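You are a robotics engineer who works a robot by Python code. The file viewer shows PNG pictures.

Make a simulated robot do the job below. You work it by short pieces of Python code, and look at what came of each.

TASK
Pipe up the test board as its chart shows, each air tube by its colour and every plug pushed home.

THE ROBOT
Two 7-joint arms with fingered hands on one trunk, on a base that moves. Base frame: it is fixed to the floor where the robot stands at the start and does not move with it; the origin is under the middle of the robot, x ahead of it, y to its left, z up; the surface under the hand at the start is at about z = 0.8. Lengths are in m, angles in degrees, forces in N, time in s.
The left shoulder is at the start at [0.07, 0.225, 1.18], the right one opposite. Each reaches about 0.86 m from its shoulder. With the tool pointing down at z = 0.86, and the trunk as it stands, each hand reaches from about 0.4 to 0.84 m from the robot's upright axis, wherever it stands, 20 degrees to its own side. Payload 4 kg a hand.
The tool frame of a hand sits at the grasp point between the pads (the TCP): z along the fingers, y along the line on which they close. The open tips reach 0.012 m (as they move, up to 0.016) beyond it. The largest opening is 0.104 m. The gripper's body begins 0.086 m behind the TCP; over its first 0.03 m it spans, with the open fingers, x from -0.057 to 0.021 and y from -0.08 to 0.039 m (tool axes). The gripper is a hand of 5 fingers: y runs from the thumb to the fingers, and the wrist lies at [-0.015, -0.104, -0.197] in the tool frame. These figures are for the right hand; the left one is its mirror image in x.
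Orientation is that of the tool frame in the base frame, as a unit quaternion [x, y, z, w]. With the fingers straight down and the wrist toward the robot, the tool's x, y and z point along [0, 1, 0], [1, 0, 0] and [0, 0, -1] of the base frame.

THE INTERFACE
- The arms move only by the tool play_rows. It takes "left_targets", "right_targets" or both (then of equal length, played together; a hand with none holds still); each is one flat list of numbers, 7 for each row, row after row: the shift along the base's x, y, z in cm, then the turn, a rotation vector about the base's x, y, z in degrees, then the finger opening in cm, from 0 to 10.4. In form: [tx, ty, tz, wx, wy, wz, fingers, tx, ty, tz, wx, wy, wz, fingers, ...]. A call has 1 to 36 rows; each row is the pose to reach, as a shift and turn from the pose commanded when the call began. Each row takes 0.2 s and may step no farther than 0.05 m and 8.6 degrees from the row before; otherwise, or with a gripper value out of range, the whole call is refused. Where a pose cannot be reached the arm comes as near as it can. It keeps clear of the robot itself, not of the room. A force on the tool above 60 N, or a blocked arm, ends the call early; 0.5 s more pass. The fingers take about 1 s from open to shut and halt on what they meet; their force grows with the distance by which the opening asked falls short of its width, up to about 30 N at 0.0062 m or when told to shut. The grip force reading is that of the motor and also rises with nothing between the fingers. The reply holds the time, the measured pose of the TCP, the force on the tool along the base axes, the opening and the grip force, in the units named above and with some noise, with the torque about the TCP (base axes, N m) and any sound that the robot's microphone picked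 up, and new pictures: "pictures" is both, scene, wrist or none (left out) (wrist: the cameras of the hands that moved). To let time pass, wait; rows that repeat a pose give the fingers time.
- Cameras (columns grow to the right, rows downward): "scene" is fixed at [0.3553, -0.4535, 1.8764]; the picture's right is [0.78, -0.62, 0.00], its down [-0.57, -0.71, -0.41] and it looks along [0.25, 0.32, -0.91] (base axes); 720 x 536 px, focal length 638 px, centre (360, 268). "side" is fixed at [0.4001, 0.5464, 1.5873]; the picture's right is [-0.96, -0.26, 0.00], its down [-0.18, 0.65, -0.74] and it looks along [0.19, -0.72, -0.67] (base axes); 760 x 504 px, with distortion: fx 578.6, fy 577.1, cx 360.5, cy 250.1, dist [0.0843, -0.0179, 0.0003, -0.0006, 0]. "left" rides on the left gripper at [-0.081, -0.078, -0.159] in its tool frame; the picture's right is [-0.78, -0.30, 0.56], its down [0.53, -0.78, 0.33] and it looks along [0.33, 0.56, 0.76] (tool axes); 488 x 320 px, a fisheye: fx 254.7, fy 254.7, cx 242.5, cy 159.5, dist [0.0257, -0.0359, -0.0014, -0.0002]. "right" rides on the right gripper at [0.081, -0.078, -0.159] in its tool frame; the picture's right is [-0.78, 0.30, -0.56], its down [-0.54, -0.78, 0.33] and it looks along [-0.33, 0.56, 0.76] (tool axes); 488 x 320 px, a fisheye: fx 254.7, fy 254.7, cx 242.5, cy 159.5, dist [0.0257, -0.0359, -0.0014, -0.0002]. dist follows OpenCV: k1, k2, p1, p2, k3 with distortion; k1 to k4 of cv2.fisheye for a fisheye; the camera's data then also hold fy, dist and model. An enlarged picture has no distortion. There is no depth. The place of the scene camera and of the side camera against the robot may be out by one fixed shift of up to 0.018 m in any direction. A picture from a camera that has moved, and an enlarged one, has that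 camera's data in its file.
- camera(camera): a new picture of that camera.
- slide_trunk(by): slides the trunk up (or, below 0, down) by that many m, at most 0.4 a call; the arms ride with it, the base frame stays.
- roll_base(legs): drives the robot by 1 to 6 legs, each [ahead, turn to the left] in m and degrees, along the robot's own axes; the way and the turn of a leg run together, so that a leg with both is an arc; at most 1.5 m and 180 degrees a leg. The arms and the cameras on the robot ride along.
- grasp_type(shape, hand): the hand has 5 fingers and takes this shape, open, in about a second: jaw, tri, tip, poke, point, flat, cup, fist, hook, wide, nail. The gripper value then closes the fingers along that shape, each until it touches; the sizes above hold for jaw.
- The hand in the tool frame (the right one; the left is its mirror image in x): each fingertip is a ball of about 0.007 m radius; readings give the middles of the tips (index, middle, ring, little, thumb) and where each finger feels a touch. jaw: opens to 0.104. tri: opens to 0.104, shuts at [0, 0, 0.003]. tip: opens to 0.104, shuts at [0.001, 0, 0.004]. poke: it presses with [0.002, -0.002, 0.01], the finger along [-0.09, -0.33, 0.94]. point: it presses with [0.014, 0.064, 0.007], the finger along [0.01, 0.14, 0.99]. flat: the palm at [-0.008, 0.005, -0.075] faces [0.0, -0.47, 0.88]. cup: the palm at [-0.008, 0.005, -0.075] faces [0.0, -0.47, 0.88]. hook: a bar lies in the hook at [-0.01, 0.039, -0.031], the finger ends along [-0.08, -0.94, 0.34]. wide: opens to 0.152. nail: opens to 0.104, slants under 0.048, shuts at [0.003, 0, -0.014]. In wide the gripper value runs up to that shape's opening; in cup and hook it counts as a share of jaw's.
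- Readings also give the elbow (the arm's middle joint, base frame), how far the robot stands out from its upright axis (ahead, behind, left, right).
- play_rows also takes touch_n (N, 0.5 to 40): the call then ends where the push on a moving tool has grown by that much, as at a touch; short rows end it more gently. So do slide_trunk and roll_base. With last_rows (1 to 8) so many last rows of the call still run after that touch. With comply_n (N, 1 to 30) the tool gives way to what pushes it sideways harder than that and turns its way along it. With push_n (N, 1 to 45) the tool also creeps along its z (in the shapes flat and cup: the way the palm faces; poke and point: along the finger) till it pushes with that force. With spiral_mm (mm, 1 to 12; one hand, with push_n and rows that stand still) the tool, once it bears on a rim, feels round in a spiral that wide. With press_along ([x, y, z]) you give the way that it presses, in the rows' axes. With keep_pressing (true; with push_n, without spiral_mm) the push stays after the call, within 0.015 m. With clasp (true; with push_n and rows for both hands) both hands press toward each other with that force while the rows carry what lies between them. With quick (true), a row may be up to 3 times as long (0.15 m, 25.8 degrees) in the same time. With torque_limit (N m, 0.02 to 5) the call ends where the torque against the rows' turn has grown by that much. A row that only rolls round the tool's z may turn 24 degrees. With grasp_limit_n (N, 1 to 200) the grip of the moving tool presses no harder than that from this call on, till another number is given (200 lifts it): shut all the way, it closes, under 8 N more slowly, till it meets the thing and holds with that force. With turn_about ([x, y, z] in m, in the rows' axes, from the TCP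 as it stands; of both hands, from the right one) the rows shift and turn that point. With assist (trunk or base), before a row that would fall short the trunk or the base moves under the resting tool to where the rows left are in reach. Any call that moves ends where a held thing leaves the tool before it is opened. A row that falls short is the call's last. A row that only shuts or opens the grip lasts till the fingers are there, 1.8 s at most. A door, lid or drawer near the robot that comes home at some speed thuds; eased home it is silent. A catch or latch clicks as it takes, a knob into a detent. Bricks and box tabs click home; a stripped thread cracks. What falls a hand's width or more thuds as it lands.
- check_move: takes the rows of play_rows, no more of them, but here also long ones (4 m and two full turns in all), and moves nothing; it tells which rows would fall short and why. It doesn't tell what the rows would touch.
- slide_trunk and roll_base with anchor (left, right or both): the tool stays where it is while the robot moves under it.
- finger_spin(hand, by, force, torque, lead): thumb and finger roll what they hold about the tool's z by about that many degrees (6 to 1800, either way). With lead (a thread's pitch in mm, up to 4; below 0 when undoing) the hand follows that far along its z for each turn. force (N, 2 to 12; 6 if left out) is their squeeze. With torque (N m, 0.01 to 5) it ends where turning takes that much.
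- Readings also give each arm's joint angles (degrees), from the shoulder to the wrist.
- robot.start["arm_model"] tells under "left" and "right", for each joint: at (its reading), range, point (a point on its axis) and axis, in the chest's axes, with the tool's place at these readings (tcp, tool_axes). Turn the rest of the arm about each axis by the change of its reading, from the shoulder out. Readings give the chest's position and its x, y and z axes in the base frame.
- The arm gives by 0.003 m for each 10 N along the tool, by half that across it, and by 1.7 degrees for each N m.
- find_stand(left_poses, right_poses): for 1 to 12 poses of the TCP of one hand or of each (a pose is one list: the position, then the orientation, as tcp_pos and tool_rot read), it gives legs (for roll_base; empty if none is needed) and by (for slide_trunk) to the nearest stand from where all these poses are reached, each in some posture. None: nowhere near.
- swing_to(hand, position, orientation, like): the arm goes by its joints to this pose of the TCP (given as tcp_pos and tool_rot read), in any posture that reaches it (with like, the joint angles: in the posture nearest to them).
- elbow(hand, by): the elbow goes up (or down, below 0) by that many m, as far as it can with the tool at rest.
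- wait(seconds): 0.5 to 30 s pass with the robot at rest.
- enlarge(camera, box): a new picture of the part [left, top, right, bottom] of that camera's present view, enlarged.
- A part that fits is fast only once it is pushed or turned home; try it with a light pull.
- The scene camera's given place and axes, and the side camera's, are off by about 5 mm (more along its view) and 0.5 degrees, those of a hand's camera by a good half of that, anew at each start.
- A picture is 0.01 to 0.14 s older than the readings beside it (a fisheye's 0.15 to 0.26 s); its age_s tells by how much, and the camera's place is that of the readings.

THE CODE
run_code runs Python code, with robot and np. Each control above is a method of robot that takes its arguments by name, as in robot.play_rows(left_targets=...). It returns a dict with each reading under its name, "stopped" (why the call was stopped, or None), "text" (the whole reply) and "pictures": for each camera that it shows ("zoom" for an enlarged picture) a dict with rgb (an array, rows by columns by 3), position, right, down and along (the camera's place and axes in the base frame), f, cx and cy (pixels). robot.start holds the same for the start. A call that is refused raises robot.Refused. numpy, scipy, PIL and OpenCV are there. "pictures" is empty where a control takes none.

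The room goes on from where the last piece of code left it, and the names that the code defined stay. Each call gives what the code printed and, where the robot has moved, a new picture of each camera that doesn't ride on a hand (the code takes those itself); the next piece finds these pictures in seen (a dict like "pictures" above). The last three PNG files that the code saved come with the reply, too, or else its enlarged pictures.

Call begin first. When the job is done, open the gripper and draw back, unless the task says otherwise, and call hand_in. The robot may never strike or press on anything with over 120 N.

Request:
begin()

```text
The code runs in /workdir/runs/start0.
t: 0.0
left_tcp_pos: [0.4904, 0.0686, 1.0364]
left_tool_rot: [0.708, 0.707, 0.0, 0.0]
left_wrist_force: [0.6, 0.1, 0.1]
left_ft_torque: [0.02, 0.02, 0.02]
left_width: 0.1038
left_gripper_force: 0.1
left_shape: jaw
left_fingertips: [[-0.0054, 0.0583, 0.003], [0.0105, 0.0594, 0.0045], [0.028, 0.0605, -0.0002], [0.0431, 0.0578, -0.0192], [0.0006, -0.059, 0.0017]]
left_joint angles: [65.6, 23.4, -52.6, 120.9, 40.9, -115.2, 66.5]
left_elbow: [0.3572, 0.3399, 1.0647]
right_tcp_pos: [0.4191, -0.393, 1.0588]
right_tool_rot: [0.708, 0.706, 0.001, 0.0]
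right_wrist_force: [-1.1, -0.2, 0.7]
right_ft_torque: [0.04, -0.02, -0.02]
right_width: 0.1036
right_gripper_force: 0.0
right_shape: jaw
right_fingertips: [[0.0068, 0.0586, 0.0029], [-0.0112, 0.0601, 0.004], [-0.0282, 0.0595, 0.0001], [-0.043, 0.0569, -0.0192], [-0.0007, -0.0593, 0.0016]]
right_joint angles: [32.8, 107.9, -26.1, 128.7, 85.7, -55.3, 36.6]
right_elbow: [0.0352, -0.544, 1.2686]
trunk travel left (down, up): [-0.675, 0.265]
robot x, y, heading: [-0.0003, -0.0006, -0.0]
stands out: [0.567, 0.27, 0.416, 0.617]
chest position: [0.0002, 0.0004, 1.1803]
chest axes: [[1.0, 0.0, -0.0001], [0.0, 1.0, 0.0001], [0.0001, -0.0001, 1.0]]
at 0 s; pictures: scene, side
```

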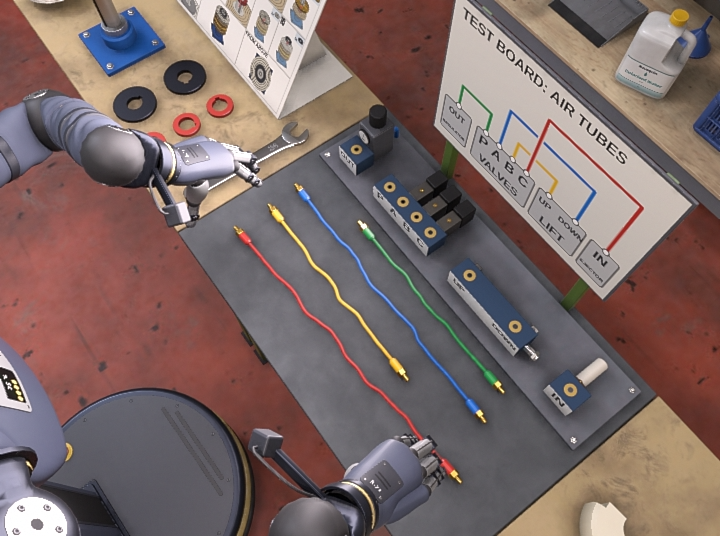

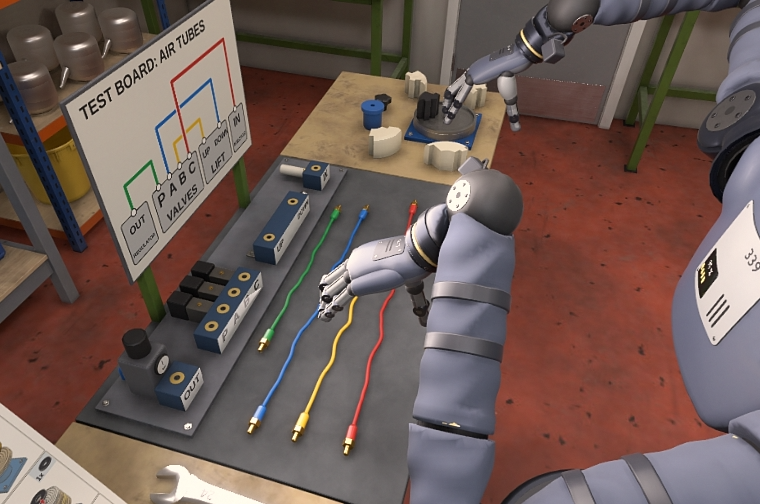

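```python
print(robot.start.keys())
for k,v in robot.start['pictures'].items():
    print(k,{a:(b if a!='rgb' else b.shape) for a,b in v.items()})
print(robot.start['arm_model'])
r=robot.enlarge(camera='scene',box=[420,0,720,300])
r=robot.enlarge(camera='scene',box=[310,90,510,280])
r=robot.enlarge(camera='scene',box=[430,240,660,460])
```

```text
dict_keys(['stopped', 'text', 't', 'left_tcp_pos', 'left_tool_rot', 'left_wrist_force', 'left_ft_torque', 'left_width', 'left_gripper_force', 'left_shape', 'left_fingertips', 'left_joint angles', 'left_elbow', 'right_tcp_pos', 'right_tool_rot', 'right_wrist_force', 'right_ft_torque', 'right_width', 'right_gripper_force', 'right_shape', 'right_fingertips', 'right_joint angles', 'right_elbow', 'trunk travel left (down, up)', 'robot x, y, heading', 'stands out', 'chest position', 'chest axes', 'pictures', 'arm_model'])
scene {'position': array([ 0.3553, -0.4535,  1.8764]), 'right': array([ 0.781 , -0.6245,  0.    ]), 'down': array([-0.5704, -0.7133, -0.4073]), 'along': array([ 0.2543,  0.3181, -0.9133]), 'f': 638.3, 'cx': 360.0, 'cy': 268.0, 'age_s': 0.035, 'rgb': (536, 720, 3)}
right {'position': array([ 0.3401, -0.3101,  1.2163]), 'right': array([ 0.2953, -0.7774,  0.5553]), 'down': array([-0.7773, -0.5334, -0.3335]), 'along': array([ 0.5555, -0.3332, -0.7617]), 'f': 254.7, 'cx': 242.5, 'cy': 159.5, 'fy': 254.7, 'dist': array([ 0.0257, -0.0359, -0.0014, -0.0002]), 'model': 'fisheye', 'age_s': 0.21, 'rgb': (320, 488, 3)}
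left {'position': array([ 0.4128, -0.0141,  1.1965]), 'right': array([-0.2972, -0.7749, -0.5579]), 'down': array([-0.7763,  0.5362, -0.3314]), 'along': array([ 0.5559,  0.3346, -0.7609]), 'f': 254.7, 'cx': 242.5, 'cy': 159.5, 'fy': 254.7, 'dist': array([ 0.0257, -0.0359, -0.0014, -0.0002]), 'model': 'fisheye', 'age_s': 0.221, 'rgb': (320, 488, 3)}
side {'position': array([0.4001, 0.5464, 1.5873]), 'right': array([-0.9649, -0.2628,  0.    ]), 'down': array([-0.1764,  0.6478, -0.7411]), 'along': array([ 0.1947, -0.7151, -0.6714]), 'f': 578.6, 'cx': 360.5, 'cy': 250.1, 'fy': 577.1, 'dist': array([ 0.0843, -0.0179,  0.0003, -0.0006,  0.    ]), 'model': 'radial', 'age_s': 0.046, 'rgb': (504, 760, 3)}
{'left': {'at': [65.64, 23.41, -52.65, 120.89, 40.9, -115.17, 66.49], 'range': [[-66.0, 170.0], [-23.0, 147.0], [-147.0, 147.0], [2.0, 144.0], [-164.0, 164.0], [-115.0, 115.0], [-172.0, 172.0]], 'point': [[0.0698, 0.1552, 0.0001], [0.0698, 0.2252, 0.0], [0.1526, 0.2645, -0.0374], [0.3565, 0.3416, -0.1164], [0.3796, 0.2586, -0.0633], [0.3864, 0.0837, 0.0541], [0.4195, 0.0837, 0.0102]], 'axis': [[0.0, -1.0, 0.0001], [0.4124, 0.0001, 0.911], [-0.8361, -0.3972, 0.3785], [-0.1082, -0.5569, -0.8235], [-0.0324, 0.8299, -0.5569], [-0.7323, -0.3989, -0.5519], [-0.6019, 0.0, 0.7986]], 'slides': [False, False, False, False, False, False, False], 'tcp': [0.4909, 0.0687, -0.1431], 'tool_axes': [[-0.0001, 1.0, -0.0001], [1.0, 0.0001, 0.0001], [0.0001, -0.0001, -1.0]]}, 'right': {'at': [32.8, 107.95, -26.13, 128.69, 85.66, -55.29, 36.55], 'range': [[-66.0, 170.0], [-23.0, 147.0], [-147.0, 147.0], [2.0, 144.0], [-164.0, 164.0], [-115.0, 115.0], [-172.0, 172.0]], 'point': [[0.0698, -0.1548, 0.0001], [0.0698, -0.2248, 0.0001], [0.0533, -0.319, 0.0258], [0.0344, -0.5415, 0.0883], [0.1304, -0.5096,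 0.0884], [0.3139, -0.4065, 0.0763], [0.347, -0.4065, 0.0324]], 'axis': [[0.0, -1.0, 0.0001], [-0.8405, -0.0001, -0.5419], [-0.167, -0.9513, 0.2591], [-0.0927, 0.2768, 0.9565], [0.8706, 0.4887, -0.0571], [0.4749, -0.8041, 0.3577], [0.6017, 0.0, -0.7988]], 'slides': [False, False, False, False, False, False, False], 'tcp': [0.4183, -0.3915, -0.1209], 'tool_axes': [[0.0011, 1.0, 0.0008], [1.0, -0.0011, -0.0002], [-0.0002, 0.0008, -1.0]]}}
at 0 s; pictures: 002_zoom.png, 003_zoom.png, 004_zoom.png
```

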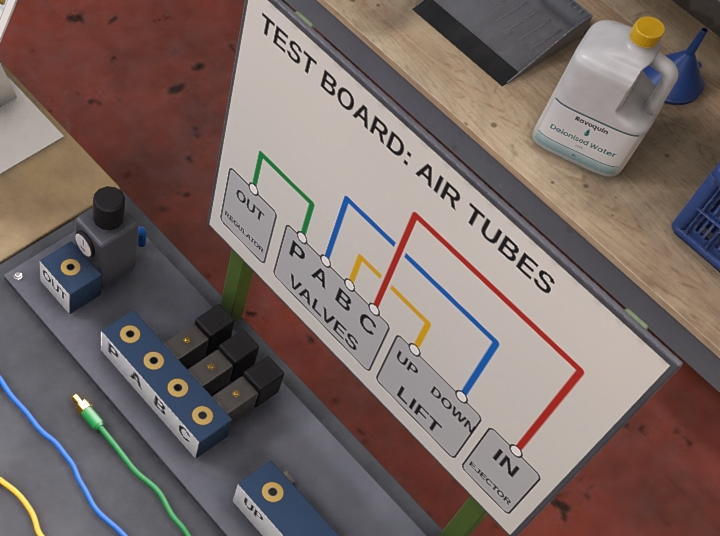

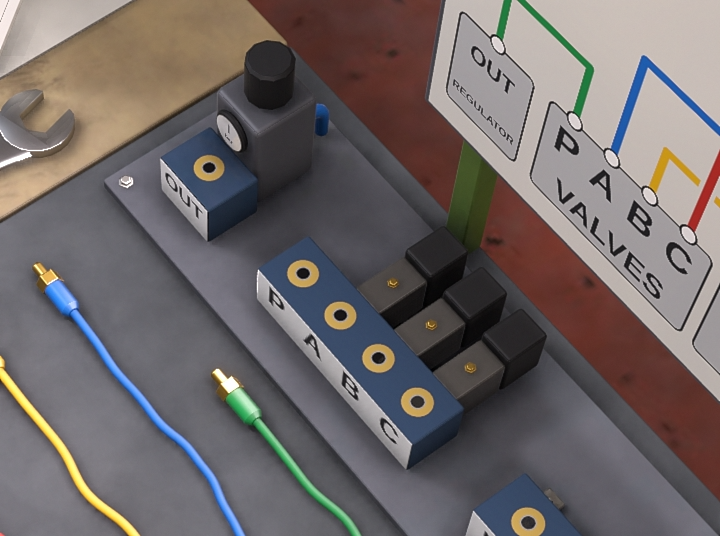

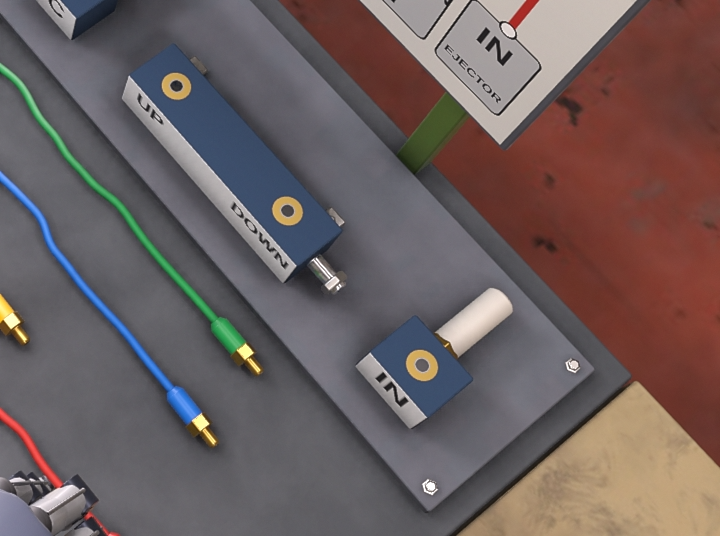

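```python
r=robot.enlarge(camera='side',box=[50,0,270,290])
print({a:(b if a!='rgb' else b.shape) for a,b in r['pictures']['zoom'].items()})
r=robot.enlarge(camera='side',box=[230,320,380,470])
r=robot.enlarge(camera='side',box=[100,250,280,430])
```

```text
{'position': array([0.4001, 0.5464, 1.5873]), 'right': array([-0.9649, -0.2628,  0.    ]), 'down': array([-0.1764,  0.6478, -0.7411]), 'along': array([ 0.1947, -0.7151, -0.6714]), 'f': 1018.6, 'cx': 683.3, 'cy': 434.3, 'age_s': 0.046, 'rgb': (505, 760, 3)}
at 0 s; pictures: 005_zoom.png, 006_zoom.png, 007_zoom.png
```

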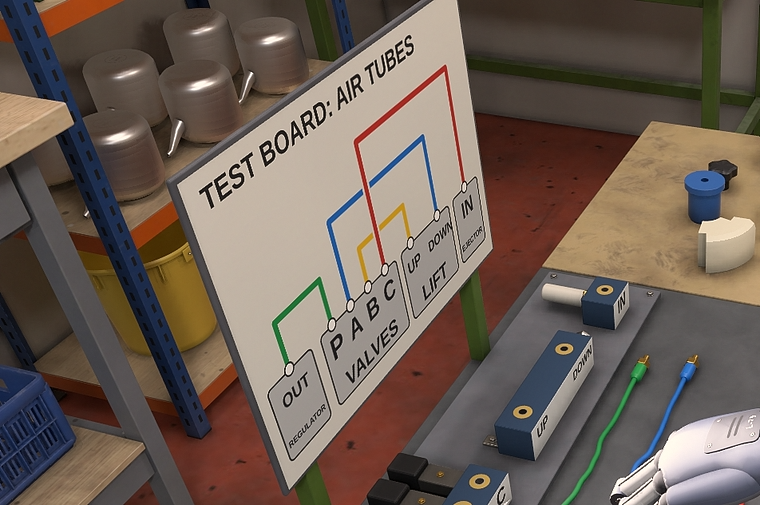

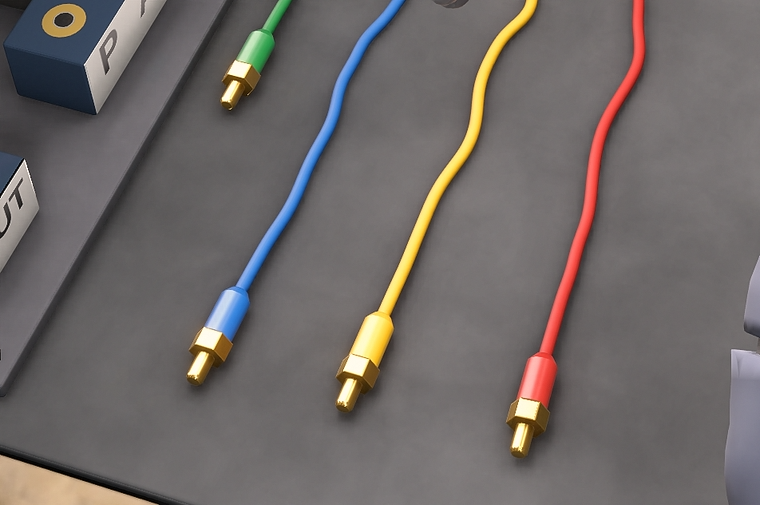

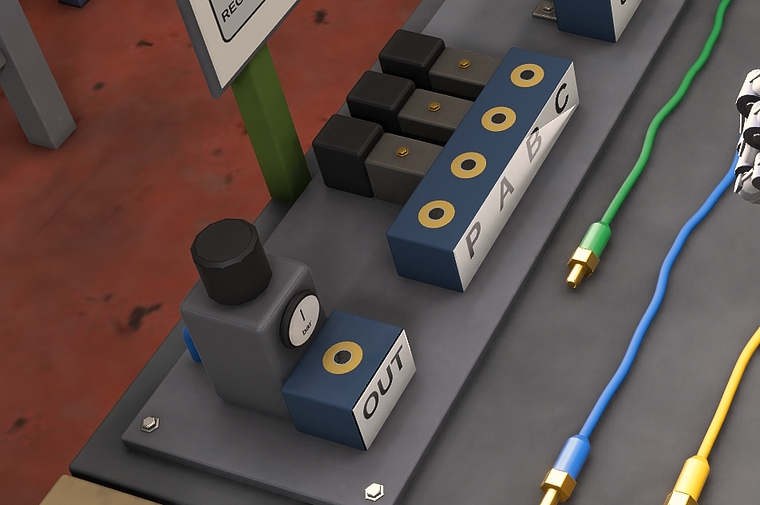

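```python
import cv2, numpy as np
from PIL import Image
from scipy.spatial.transform import Rotation as Rot
np.set_printoptions(precision=4,suppress=True,linewidth=160)
def Kmat(p): return np.array([[p['f'],0,p['cx']],[0,p.get('fy',p['f']),p['cy']],[0,0,1.]])
def Rcam(p): return np.array([p['right'],p['down'],p['along']],float)
def ray(p,uv):
    uv=np.array(uv,float).reshape(1,1,2)
    m=p.get('model')
    if m=='fisheye': n=cv2.fisheye.undistortPoints(uv,Kmat(p),np.array(p['dist'],float))[0,0]
    elif m: n=cv2.undistortPoints(uv,Kmat(p),np.array(p['dist'],float))[0,0]
    else: n=np.array([(uv[0,0,0]-p['cx'])/p['f'],(uv[0,0,1]-p['cy'])/p.get('fy',p['f'])])
    d=Rcam(p).T@np.array([n[0],n[1],1.]); return np.array(p['position'],float),d/np.linalg.norm(d)
def proj(p,X):
    X=np.atleast_2d(np.array(X,float)); c=(X-p['position'])@Rcam(p).T
    m=p.get('model')
    if m=='fisheye': uv=cv2.fisheye.projectPoints(c.reshape(-1,1,3),np.zeros(3),np.zeros(3),Kmat(p),np.array(p['dist'],float))[0].reshape(-1,2)
    elif m: uv=cv2.projectPoints(c,np.zeros(3),np.zeros(3),Kmat(p),np.array(p['dist'],float))[0].reshape(-1,2)
    else: uv=np.c_[p['cx']+p['f']*c[:,0]/c[:,2],p['cy']+p.get('fy',p['f'])*c[:,1]/c[:,2]]
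    return uv[0] if len(uv)==1 else uv
def onz(p,uv,z):
    o,d=ray(p,uv); return o+d*(z-o[2])/d[2]
def tri(obs):
    A=np.zeros((3,3));b=np.zeros(3);rs=[ray(p,uv) for p,uv in obs]
    for o,d in rs:
        M=np.eye(3)-np.outer(d,d);A+=M;b+=M@o
    X=np.linalg.solve(A,b)
    return X,[round(float(np.linalg.norm(np.cross(X-o,d)))*1000,1) for o,d in rs]
def zoom(cam,box): return robot.enlarge(camera=cam,box=[int(v) for v in box])['pictures']['zoom']
def save(name,img): Image.fromarray(np.ascontiguousarray(img)).save(name)
S0=robot.start['pictures']['scene'];D0=robot.start['pictures']['side']
ports_px={'OUT':((356,149),(177,378)),'P':((391,186),(211,327)),'A':((404,201),(222,309)),'B':((417,216),(233,293)),'C':((431,231),(244,276)),
'UP':((470,275),(271,237)),'DOWN':((515,327),(294,202)),'IN':((570,390),(315,168))}
def ringfit(z,uv0,rad):
    im=z['rgb'].astype(float)
    m=((im[...,0]-im[...,2])>35).astype(np.uint8)
    n,lab,st,cen=cv2.connectedComponentsWithStats(m)
    best=min([i for i in range(1,n) if st[i,4]>40],key=lambda i:np.linalg.norm(cen[i]-uv0))
    cs,_=cv2.findContours((lab==best).astype(np.uint8),cv2.RETR_EXTERNAL,cv2.CHAIN_APPROX_NONE)
    e=cv2.fitEllipse(max(cs,key=len)); return np.array(e[0]),e[1]
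P0={}
for k,(a,b) in ports_px.items():
    obs=[];info=[]
    for cam,p,uv in (('scene',S0,a),('side',D0,b)):
        z=zoom(cam,[uv[0]-60,uv[1]-45,uv[0]+60,uv[1]+45])
        o,d=ray(p,uv); c,ax=ringfit(z,proj(z,o+d),20); obs.append((z,c)); info.append((ax,z['f']))
    X,e=tri(obs);P0[k]=X
    print(k,X,e,'ring dia',[round(max(ax)/f*np.dot(X-o[0]['position'],o[0]['along'])*1000,1) for (ax,f),o in zip(info,obs)])
save('l.png',cv2.resize(robot.start['pictures']['left']['rgb'],None,fx=2,fy=2,interpolation=cv2.INTER_CUBIC))
save('r.png',cv2.resize(robot.start['pictures']['right']['rgb'],None,fx=2,fy=2,interpolation=cv2.INTER_CUBIC))
```

```text
OUT [0.8016 0.1089 0.8431] [6.9, 6.9] ring dia [np.float64(20.7), np.float64(22.4)]
P [0.7974 0.0031 0.8442] [6.6, 6.6] ring dia [np.float64(20.7), np.float64(21.8)]
A [ 0.7958 -0.0371  0.8446] [6.4, 6.4] ring dia [np.float64(20.8), np.float64(21.6)]
B [ 0.7942 -0.0774  0.845 ] [6.3, 6.3] ring dia [np.float64(20.8), np.float64(21.5)]
C [ 0.7926 -0.1176  0.8454] [6.2, 6.2] ring dia [np.float64(20.9), np.float64(21.4)]
UP [ 0.7883 -0.2259  0.8504] [5.9, 5.9] ring dia [np.float64(21.0), np.float64(21.1)]
DOWN [ 0.7837 -0.3441  0.8515] [5.5, 5.5] ring dia [np.float64(21.4), np.float64(21.0)]
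IN [ 0.7784 -0.478   0.8487] [5.1, 5.1] ring dia [np.float64(22.1), np.float64(20.9)]
at 0 s; pictures: l.png, r.png
```

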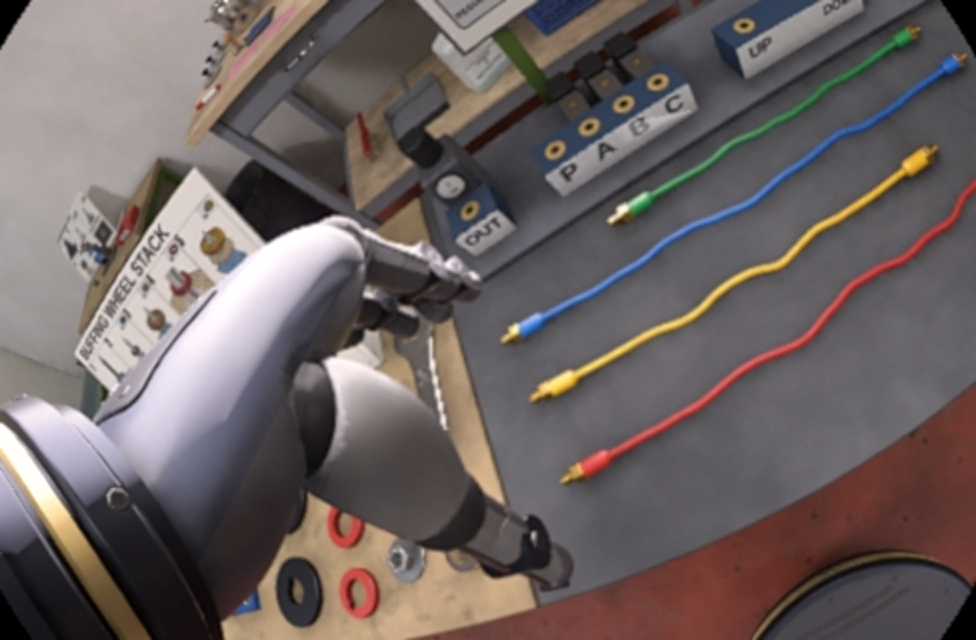

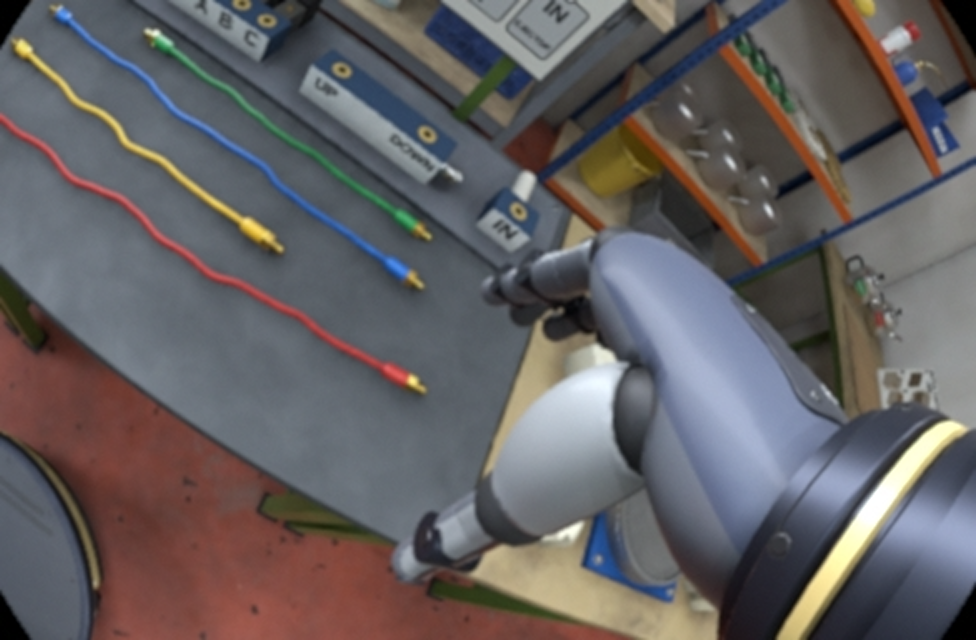

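```python
import time
LAST=dict(robot.start)
def upd(r):
    LAST.update({k:v for k,v in r.items() if k not in('pictures',)}); return r
def pose(h,r=None):
    r=r or LAST
    return np.array(r[h+'_tcp_pos'],float),Rot.from_quat(r[h+'_tool_rot'])
W={'left':10.4,'right':10.4}
def mkrows(h,pos=None,R=None,w=None,step=0.03,astep=6.0,hold=0,n=None,start=None):
    p0,R0=start or pose(h)
    dp=np.zeros(3) if pos is None else np.array(pos,float)-p0
    rv=np.zeros(3) if R is None else np.degrees((R*R0.inv()).as_rotvec())
    if n is None: n=int(max(1,np.ceil(np.linalg.norm(dp)/step),np.ceil(np.linalg.norm(rv)/astep)))
    if w is None: w=W[h]
    rows=[list(dp*100*(i+1)/n)+list(rv*(i+1)/n)+[w] for i in range(n)]
    rows+= [rows[-1]]*hold
    return rows
def flat(rows): return [float(x) for r in rows for x in r]
def brief(h,r=None):
    r=r or LAST
    p,R=pose(h,r)
    print(h,'t',r['t'],'p',p,'z',R.apply([0,0,1]).round(3),'y',R.apply([0,1,0]).round(3),'F',r[h+'_wrist_force'],'T',r[h+'_ft_torque'],'w',r[h+'_width'],'g',r[h+'_gripper_force'],'stop',r.get('stopped'))
def play(h,rows,show=True,**kw):
    r=upd(robot.play_rows(**{h+'_targets':flat(rows)},**kw)); W[h]=rows[-1][6]
    if show: brief(h,r)
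    return r
def move(h,pos=None,R=None,w=None,step=0.03,astep=6.0,hold=0,show=True,**kw):
    return play(h,mkrows(h,pos,R,w,step,astep,hold),show=show,**kw)
def shift(h,d,w=None,step=0.03,hold=0,show=True,**kw):
    return move(h,pose(h)[0]+np.array(d,float),None,w,step,hold=hold,show=show,**kw)
def check(h,pos=None,R=None):
    r=robot.check_move(**{h+'_targets':flat(mkrows(h,pos,R,step=0.045,astep=8))}); return r['text']
RD=Rot.from_matrix(np.array([[0,1,0],[1,0,0],[0,0,-1.]]).T)
def Rz(a): return Rot.from_euler('z',a,degrees=True)
def Rx(a): return Rot.from_euler('x',a,degrees=True)
def Ry(a): return Rot.from_euler('y',a,degrees=True)
r=upd(robot.grasp_type(shape='tip',hand='right'));print(r['text'])
r=upd(robot.grasp_type(shape='tri',hand='left'))
r=upd(robot.play_rows(left_targets=[0,0,0,0,0,0,1.5],right_targets=[0,0,0,0,0,0,1.5]));W['left']=W['right']=1.5
print(r['text'])
z1=zoom('side',[420,0,620,150]);z2=zoom('side',[290,190,490,340]);z3=zoom('scene',[120,110,290,240])
```

```text
t: 0.9
left_tcp_pos: [0.4903, 0.0687, 1.0364]
left_tool_rot: [0.708, 0.707, 0.0, 0.0]
left_wrist_force: [0.1, -0.5, -0.2]
left_ft_torque: [0.04, 0.03, 0.02]
left_width: 0.1038
left_gripper_force: 0.2
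left_shape: jaw
left_fingertips: [[-0.0054, 0.0583, 0.003], [0.0105, 0.0594, 0.0045], [0.028, 0.0605, -0.0002], [0.0431, 0.0578, -0.0192], [0.0006, -0.059, 0.0017]]
left_joint angles: [65.6, 23.4, -52.6, 120.9, 40.9, -115.2, 66.5]
left_elbow: [0.3572, 0.3399, 1.0647]
right_tcp_pos: [0.419, -0.393, 1.0589]
right_tool_rot: [0.708, 0.706, 0.001, 0.0]
right_wrist_force: [0.3, 0.3, -0.1]
right_ft_torque: [-0.01, 0.03, 0.01]
right_width: 0.1034
right_gripper_force: 0.0
right_shape: tip
right_fingertips: [[0.0019, 0.0585, 0.003], [-0.0091, -0.0037, -0.0421], [-0.0242, -0.0087, -0.0497], [-0.0367, -0.0102, -0.0549], [-0.0007, -0.0593, 0.0016]]
right_joint angles: [32.8, 108.0, -26.1, 128.7, 85.7, -55.3, 36.6]
right_elbow: [0.0348, -0.5442, 1.2677]
trunk travel left (down, up): [-0.675, 0.265]
robot x, y, heading: [-0.0003, -0.0006, -0.0]
stands out: [0.567, 0.27, 0.416, 0.617]
chest position: [0.0001, 0.0004, 1.1803]
chest axes: [[1.0, 0.0, -0.0001], [0.0, 1.0, 0.0001], [0.0001, -0.0001, 1.0]]
t: 3.9
left_tcp_pos: [0.4903, 0.0686, 1.0364]
left_tool_rot: [0.708, 0.707, 0.0, 0.0]
left_wrist_force: [-1.1, -0.3, -0.5]
left_mean force: [0.03, -0.09, -0.06]
left_ft_torque: [0.02, 0.04, -0.01]
left_width: 0.0122
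left_gripper_force: 0.0
left_shape: tri
left_fingertips: [[-0.0092, 0.013, 0.004], [0.0087, 0.0134, 0.004], [0.0253, -0.0069, -0.0561], [0.0354, -0.0082, -0.0621], [0.0006, -0.0119, 0.0029]]
left_joint angles: [65.6, 23.4, -52.6, 120.9, 40.9, -115.2, 66.5]
left_elbow: [0.3572, 0.3399, 1.0647]
right_tcp_pos: [0.4191, -0.393, 1.0588]
right_tool_rot: [0.708, 0.706, 0.001, 0.0]
right_wrist_force: [0.8, -0.3, 1.2]
right_mean force: [0.08, 0.14, -0.16]
right_ft_torque: [-0.02, 0.01, -0.02]
right_width: 0.0132
right_gripper_force: 0.1
right_shape: tip
right_fingertips: [[0.0012, 0.0108, 0.0041], [-0.009, -0.004, -0.0466], [-0.0254, -0.0076, -0.0555], [-0.0367, -0.007, -0.0619], [-0.0002, -0.0123, 0.0018]]
right_joint angles: [32.8, 107.9, -26.1, 128.7, 85.7, -55.3, 36.6]
right_elbow: [0.0333, -0.5419, 1.2685]
left joints allow a turn about the tool's z of: [230.0, -130.0]
right joints allow a turn about the tool's z of: [150.0, -200.0]
trunk travel left (down, up): [-0.675, 0.265]
robot x, y, heading: [-0.0003, -0.0006, -0.0]
stands out: [0.545, 0.27, 0.416, 0.617]
chest position: [0.0001, 0.0004, 1.1803]
chest axes: [[1.0, 0.0, -0.0001], [0.0, 1.0, 0.0001], [0.0001, -0.0001, 1.0]]
at 4 s; pictures: scene, side, 027_zoom.png, 028_zoom.png, 029_zoom.png
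```

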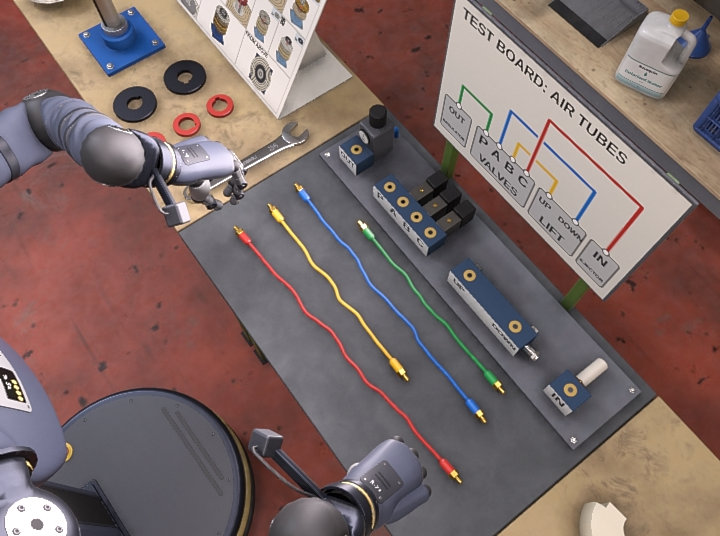

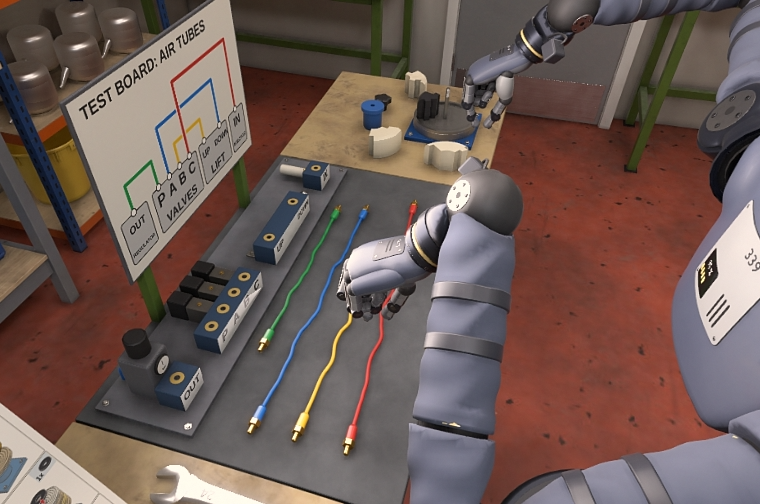

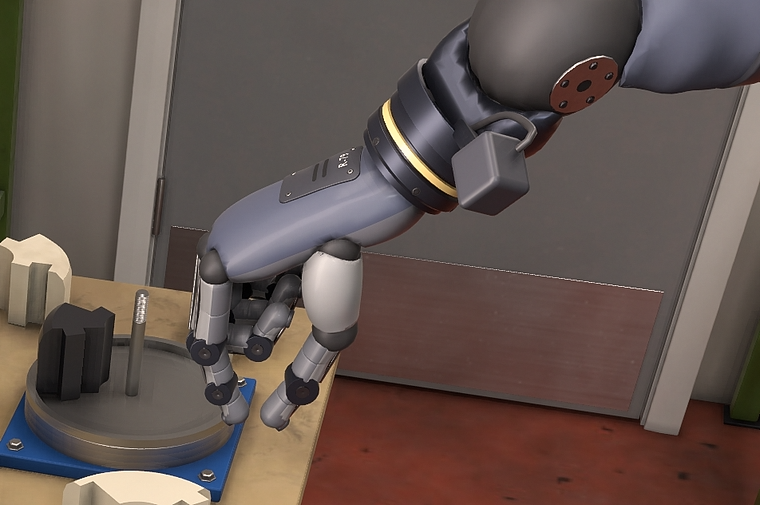

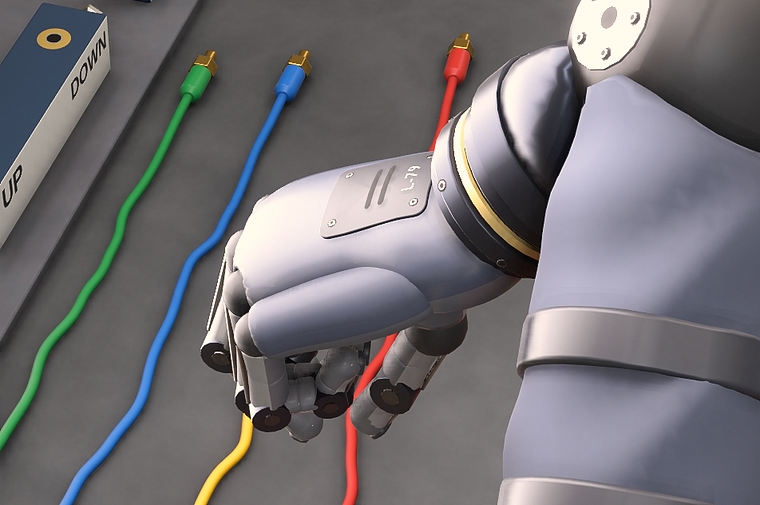

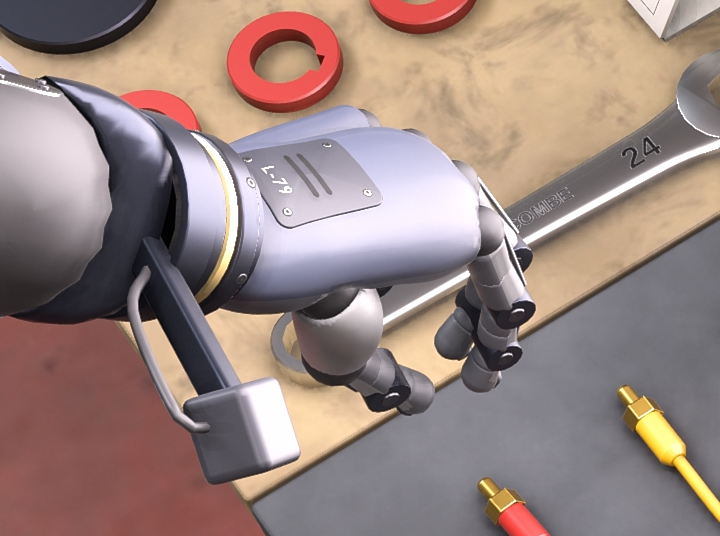

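```python
for nm,a,b in [('chart BL',(433,121),(131,281)),('chart BR',(604,299),(252,142)),('board FL',(320,153),(191,437)),('board FR',(573,448),(348,168)),('knob',(378,111),(134,337)),
 ('red L tip',(236,227),(346,454)),('yel L tip',(269,205),(294,441)),('blue L tip',(296,184),(250,432)),('green L tip',(360,221),(260,350)),
 ('red R tip',(461,482),(415,201)),('blue R tip',(484,421),(367,205)),('green R tip',(503,392),(340,204))]:
    print(nm,*tri([(S0,a),(D0,b)]))
print('chart TR',[onz(S0,(697,205),z) for z in (1.1,1.2,1.25)])
print('table FL',onz(S0,(175,228),0.8),'table front',onz(S0,(300,415),0.8), 'sign', onz(S0,(277,117),0.8),onz(S0,(352,78),0.8))
pr=robot.camera(camera='right')['pictures']['right']
z=zoom('right',[130,10,290,130]);print({a:(b if a!='rgb' else b.shape) for a,b in z.items()})
z=zoom('right',[170,90,290,210]);print({a:(b if a!='rgb' else b.shape) for a,b in z.items()})
```

```text
chart BL [0.9068 0.0199 0.9376] [6.4, 6.4]
chart BR [ 0.8893 -0.4078  0.9382] [5.3, 5.3]
board FL [0.7561 0.1711 0.7991] [5.3, 5.3]
board FR [ 0.7252 -0.548   0.8133] [3.5, 3.5]
knob [0.8517 0.1076 0.9227] [7.0, 7.0]
red L tip [0.529  0.1373 0.797 ] [4.3, 4.3]
yel L tip [0.6075 0.1378 0.797 ] [5.7, 5.7]
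blue L tip [0.6754 0.1422 0.7995] [5.4, 5.4]
green L tip [ 0.7206 -0.0016  0.8017] [4.6, 4.6]
red R tip [ 0.5492 -0.4737  0.8059] [3.5, 3.5]
blue R tip [ 0.6449 -0.426   0.81  ] [5.3, 5.3]
green R tip [ 0.7021 -0.4107  0.8124] [5.1, 5.1]
chart TR [array([ 0.9982, -0.4012,  1.1   ]), array([ 0.9154, -0.408 ,  1.2   ]), array([ 0.874 , -0.4113,  1.25  ])]
table FL [0.4325 0.2058 0.8   ] table front [ 0.4082 -0.2263  0.8   ] sign [0.7343 0.295  0.8   ] [0.9183 0.278  0.8   ]
{'position': array([ 0.3401, -0.3101,  1.2163]), 'right': array([ 0.2953, -0.7774,  0.5553]), 'down': array([-0.7773, -0.5334, -0.3335]), 'along': array([ 0.5555, -0.3332, -0.7617]), 'f': 647.5, 'cx': 350.0, 'cy': 514.2, 'age_s': 0.235, 'rgb': (488, 488, 3)}
{'position': array([ 0.3401, -0.3101,  1.2163]), 'right': array([ 0.2953, -0.7774,  0.5553]), 'down': array([-0.7773, -0.5334, -0.3335]), 'along': array([ 0.5555, -0.3332, -0.7617]), 'f': 989.2, 'cx': 296.3, 'cy': 283.8, 'age_s': 0.235, 'rgb': (488, 488, 3)}
at 4 s; pictures: 032_zoom.png, 033_zoom.png
```

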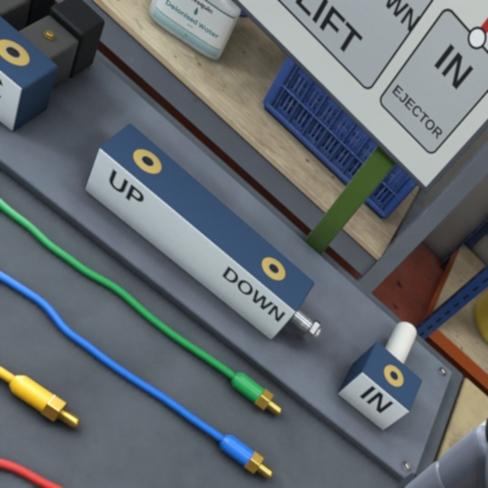

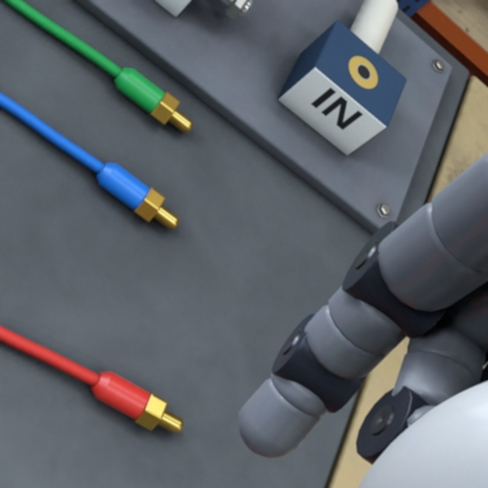

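```python
OBS=[]
def ringfit2(z,X,tol=0.02):
    im=z['rgb'].astype(float)
    s=cv2.GaussianBlur(im[...,0]-im[...,2],(0,0),1.0)
    uv0=proj(z,X); dist=np.dot(X-z['position'],z['along']); rpx=0.0105*z['f']/dist
    m=(s>25).astype(np.uint8)
    n,lab,st,cen=cv2.connectedComponentsWithStats(m)
    c=[i for i in range(1,n) if 0.15*np.pi*rpx**2<st[i,4]<2*np.pi*rpx**2 and np.linalg.norm(cen[i]-uv0)<tol*z['f']/dist]
    if not c: return None
    b=min(c,key=lambda i:np.linalg.norm(cen[i]-uv0))
    mk=(lab==b).astype(np.uint8)
    cs,hier=cv2.findContours(mk,cv2.RETR_CCOMP,cv2.CHAIN_APPROX_NONE)
    if len(cs)<2: return None
    cc=max(cs,key=len)
    if len(cc)<20: return None
    e=cv2.fitEllipse(cc); 
    a=np.radians(e[2]);q=(cc[:,0,:]-np.array(e[0]))@np.array([[np.cos(a),-np.sin(a)],[np.sin(a),np.cos(a)]])
    rr=np.hypot(q[:,0]/(e[1][0]/2),q[:,1]/(e[1][1]/2))
    if rr.std()>0.04: return None
    return np.array(e[0])
def meta(z): return {k:v for k,v in z.items() if k!='rgb'}
def see_ports(cam,PP,tag,half=24,corr=lambda z,c:z):
    p=corr(robot.camera(camera=cam)['pictures'][cam],cam); H,Wd=p['rgb'].shape[:2]; got=[]
    for k,X in PP.items():
        if np.dot(X-p['position'],p['along'])<0.05: continue
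        u,v=proj(p,X)
        if not(half<u<Wd-half and half<v<H-half): continue
        try: z=zoom(cam,[u-half,v-half,u+half,v+half])
        except robot.Refused as e: print(e); continue
        c=ringfit2(corr(z,cam),X,0.016)
        if c is not None: OBS.append((cam,tag,k,meta(z),c)); got.append(k)
    print(cam,tag,got); return p
PP={k:v.copy() for k,v in P0.items()}
# first rough correction from the hand cameras at rest
for cam in('left','right'):
    p=robot.camera(camera=cam)['pictures'][cam]
    print(cam,{k:proj(p,X).round(1)*2 for k,X in PP.items()})
for pos,R in [([0.6,-0.42,1.0],RD),([0.66,-0.3,0.98],RD),([0.62,-0.2,1.0],Rz(20)*RD)]:
    print(check('right',pos,R))
```

```text
left {'OUT': array([472. , 205.8]), 'P': array([554. , 146.2]), 'A': array([586.6, 123.4]), 'B': array([619.6, 101. ]), 'C': array([652.2,  79.2]), 'UP': array([735.2,  23.2]), 'DOWN': array([814. , -22.4]), 'IN': array([882.8, -54.2])}
right {'OUT': array([159.6, -56.6]), 'P': array([212.2, -26. ]), 'A': array([235. , -11.8]), 'B': array([259.2,   3.6]), 'C': array([284.6,  20.4]), 'UP': array([359.6,  69.4]), 'DOWN': array([444. , 132.6]), 'IN': array([533.2, 208. ])}
every row is in reach
right fingertips at the last pose, as now bent (base frame): [[0.61, -0.418, 0.996], [0.595, -0.428, 1.047], [0.593, -0.444, 1.056], [0.592, -0.455, 1.062], [0.587, -0.419, 0.998]]
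every row is in reach
right fingertips at the last pose, as now bent (base frame): [[0.67, -0.298, 0.976], [0.655, -0.308, 1.027], [0.653, -0.324, 1.036], [0.652, -0.335, 1.042], [0.647, -0.299, 0.978]]
every row is in reach
right fingertips at the last pose, as now bent (base frame): [[0.629, -0.194, 0.996], [0.619, -0.208, 1.047], [0.621, -0.224, 1.056], [0.624, -0.235, 1.062], [0.608, -0.203, 0.998]]
at 4 s; pictures: scene, side
```

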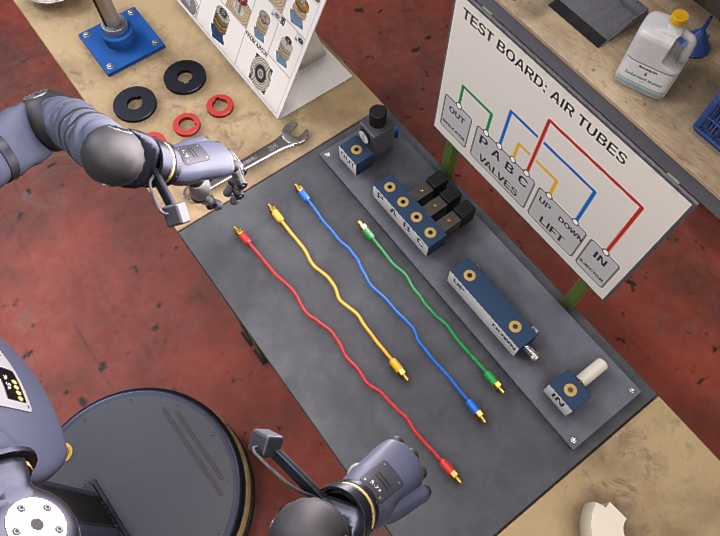

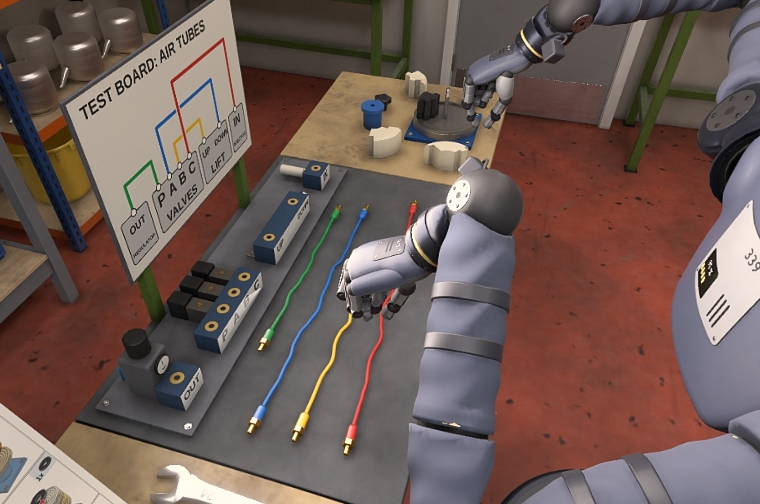

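```python
pl=robot.start['pictures']['left'];pr=robot.start['pictures']['right']
X,e=tri([(pl,(372,12.5)),(pr,(171.3,35))]);print(X,e,X-P0['UP'])
PP={k:v+(X-P0['UP']) for k,v in P0.items()}
def fixed_obs():
    for k,(a,b) in ports_px.items():
        for cam,p,uv in (('scene',S0,a),('side',D0,b)):
            z=zoom(cam,[uv[0]-60,uv[1]-45,uv[0]+60,uv[1]+45])
            o,d=ray(p,uv); c,ax=ringfit(z,proj(z,o+d),20); OBS.append((cam,'f',k,meta(z),c))
fixed_obs()
see_ports('left',PP,'l0');see_ports('right',PP,'r0')
ims=[]
for i,(pos,R) in enumerate([([0.6,-0.45,1.0],RD),([0.7,-0.45,0.96],RD),([0.68,-0.3,0.96],Rz(20)*RD),([0.66,-0.22,0.98],Rz(35)*Rx(15)*RD),([0.68,-0.3,0.96],Rx(35)*RD)]):
    move('right',pos,R);upd(robot.wait(seconds=0.6))
    ims.append(see_ports('right',PP,'r%d'%(i+1))['rgb'])
ims.append(ims[0]*0)
save('m.png',np.vstack([np.hstack(ims[:3]),np.hstack(ims[3:6])]))
```

```text
[ 0.7556 -0.2173  0.868 ] [3.4, 3.4] [-0.0327  0.0086  0.0176]
left l0 ['OUT', 'P', 'A', 'B', 'C']
right r0 ['UP', 'DOWN', 'IN']
right t 6.0 p [ 0.5987 -0.449   0.9985] z [ 0.001  0.001 -1.   ] y [ 1.    -0.     0.001] F [-0.9, -0.2, 0.2] T [0.01, -0.03, -0.01] w 0.0127 g 0.1 stop None
right r1 ['UP', 'DOWN', 'IN']
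right t 7.9 p [ 0.6987 -0.4512  0.9604] z [ 0.001  0.001 -1.   ] y [ 1.    -0.     0.001] F [0.1, 0.3, -0.6] T [-0.01, -0.02, 0.01] w 0.0127 g 0.1 stop None
right r2 ['UP', 'DOWN', 'IN']
right t 10.2 p [ 0.6792 -0.299   0.9595] z [-0.002  0.001 -1.   ] y [ 0.94   0.341 -0.001] F [0.7, -0.1, -0.8] T [-0.03, 0.01, 0.0] w 0.0127 g 0.0 stop None
right r3 ['A', 'B', 'C', 'UP']
right t 12.0 p [ 0.6593 -0.2187  0.98  ] z [-0.149  0.212 -0.966] y [ 0.818  0.575 -0.   ] F [0.1, 0.4, 0.3] T [0.01, 0.0, -0.02] w 0.0127 g 0.1 stop None
right r4 ['OUT', 'P', 'A', 'B', 'C', 'DOWN']
right t 14.4 p [ 0.6809 -0.2987  0.9594] z [-0.003  0.572 -0.82 ] y [ 1.     0.002 -0.002] F [-0.4, 0.4, -0.3] T [0.01, 0.01, -0.01] w 0.0127 g 0.0 stop None
right r5 ['P', 'A', 'B', 'C', 'UP']
at 15 s; pictures: scene, side, m.png
```

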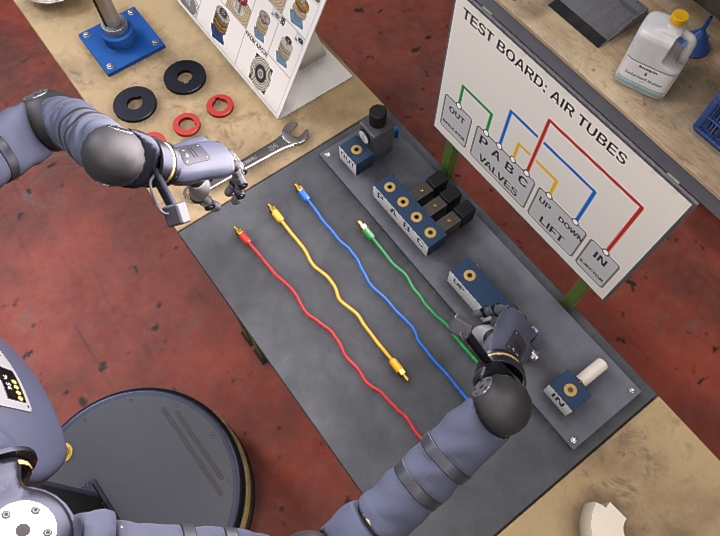

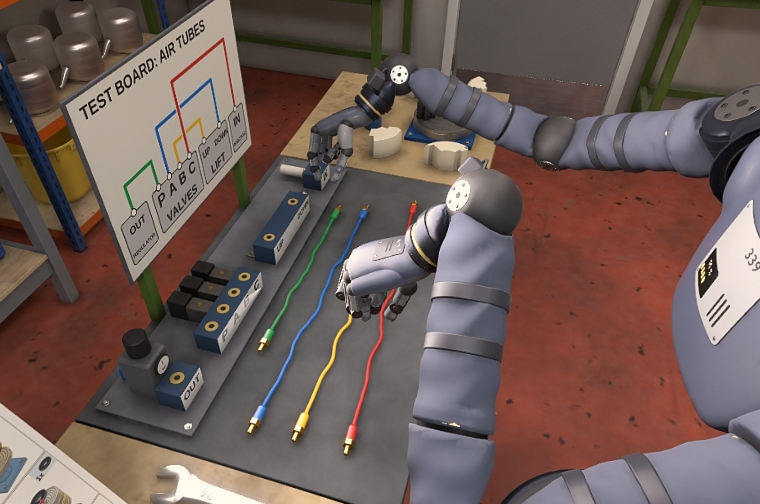

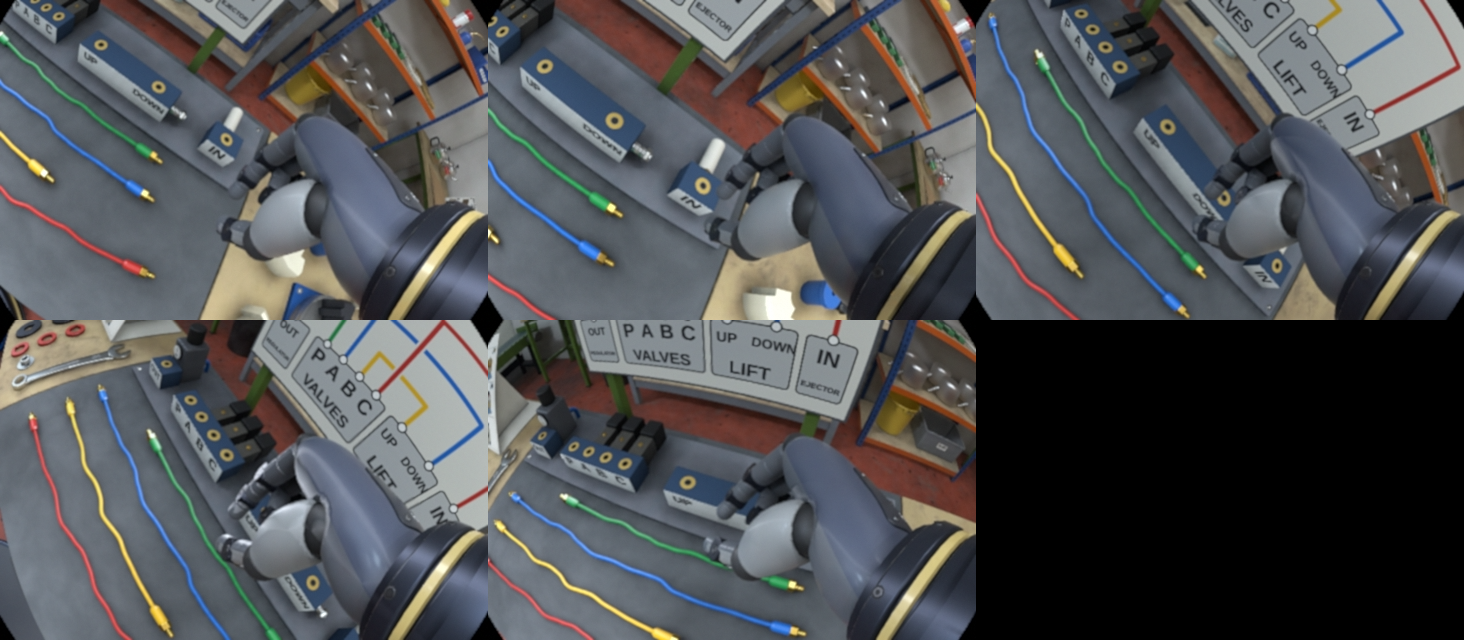

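```python
for i,(pos,R) in enumerate([([0.70,-0.42,0.95],Rx(45)*RD),([0.72,-0.42,0.97],Rz(-20)*Rx(10)*RD),([0.62,-0.42,0.97],Rz(10)*Ry(-20)*RD),([0.52,-0.45,1.02],RD)]):
    move('right',pos,R);upd(robot.wait(seconds=0.6))
    see_ports('right',PP,'r%d'%(i+6))
r=upd(robot.grasp_type(shape='tip',hand='left'));W['left']=1.5
LP=[([0.6,0.05,1.0],RD),([0.7,0.05,0.97],RD),([0.68,-0.03,0.97],Rz(-20)*RD),([0.66,-0.1,0.98],Rz(-35)*Rx(-15)*RD),([0.68,0.0,0.96],Rx(-35)*RD)]
for pos,R in LP: print(check('left',pos,R).split('\n')[0])
print(LAST['left_joint angles'],LAST['right_joint angles'])
```

```text
right t 16.4 p [ 0.7002 -0.418   0.951 ] z [ 0.002  0.706 -0.708] y [1.    0.    0.003] F [-0.5, 0.4, 0.5] T [0.0, -0.05, -0.02] w 0.0127 g 0.1 stop None
right r6 ['A', 'B', 'C', 'UP', 'DOWN']
right t 18.8 p [ 0.7217 -0.4185  0.9687] z [ 0.063  0.163 -0.985] y [ 0.938 -0.345  0.003] F [-0.7, -0.1, 0.6] T [0.03, 0.0, 0.02] w 0.0127 g 0.1 stop None
right r7 ['UP', 'DOWN']
right t 21.1 p [ 0.6208 -0.421   0.9716] z [ 0.336  0.055 -0.94 ] y [0.925 0.169 0.341] F [0.5, -0.9, 0.0] T [0.02, 0.0, 0.0] w 0.0127 g 0.0 stop None
right r8 ['C', 'UP', 'DOWN']
right t 22.9 p [ 0.5175 -0.4491  1.0182] z [ 0.003 -0.003 -1.   ] y [ 1.    -0.007  0.003] F [0.8, 0.1, -0.3] T [-0.03, 0.0, -0.02] w 0.0127 g 0.1 stop None
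right r9 ['UP', 'DOWN', 'IN']
every row is in reach
every row is in reach
every row is in reach
every row is in reach
every row is in reach
[65.7, 23.3, -52.6, 120.8, 41.0, -115.2, 66.5] [35.4, 79.2, -22.0, 105.8, 72.0, -70.9, 21.0]
at 24 s; pictures: scene, side, 138_zoom.png, 139_zoom.png, 140_zoom.png
```

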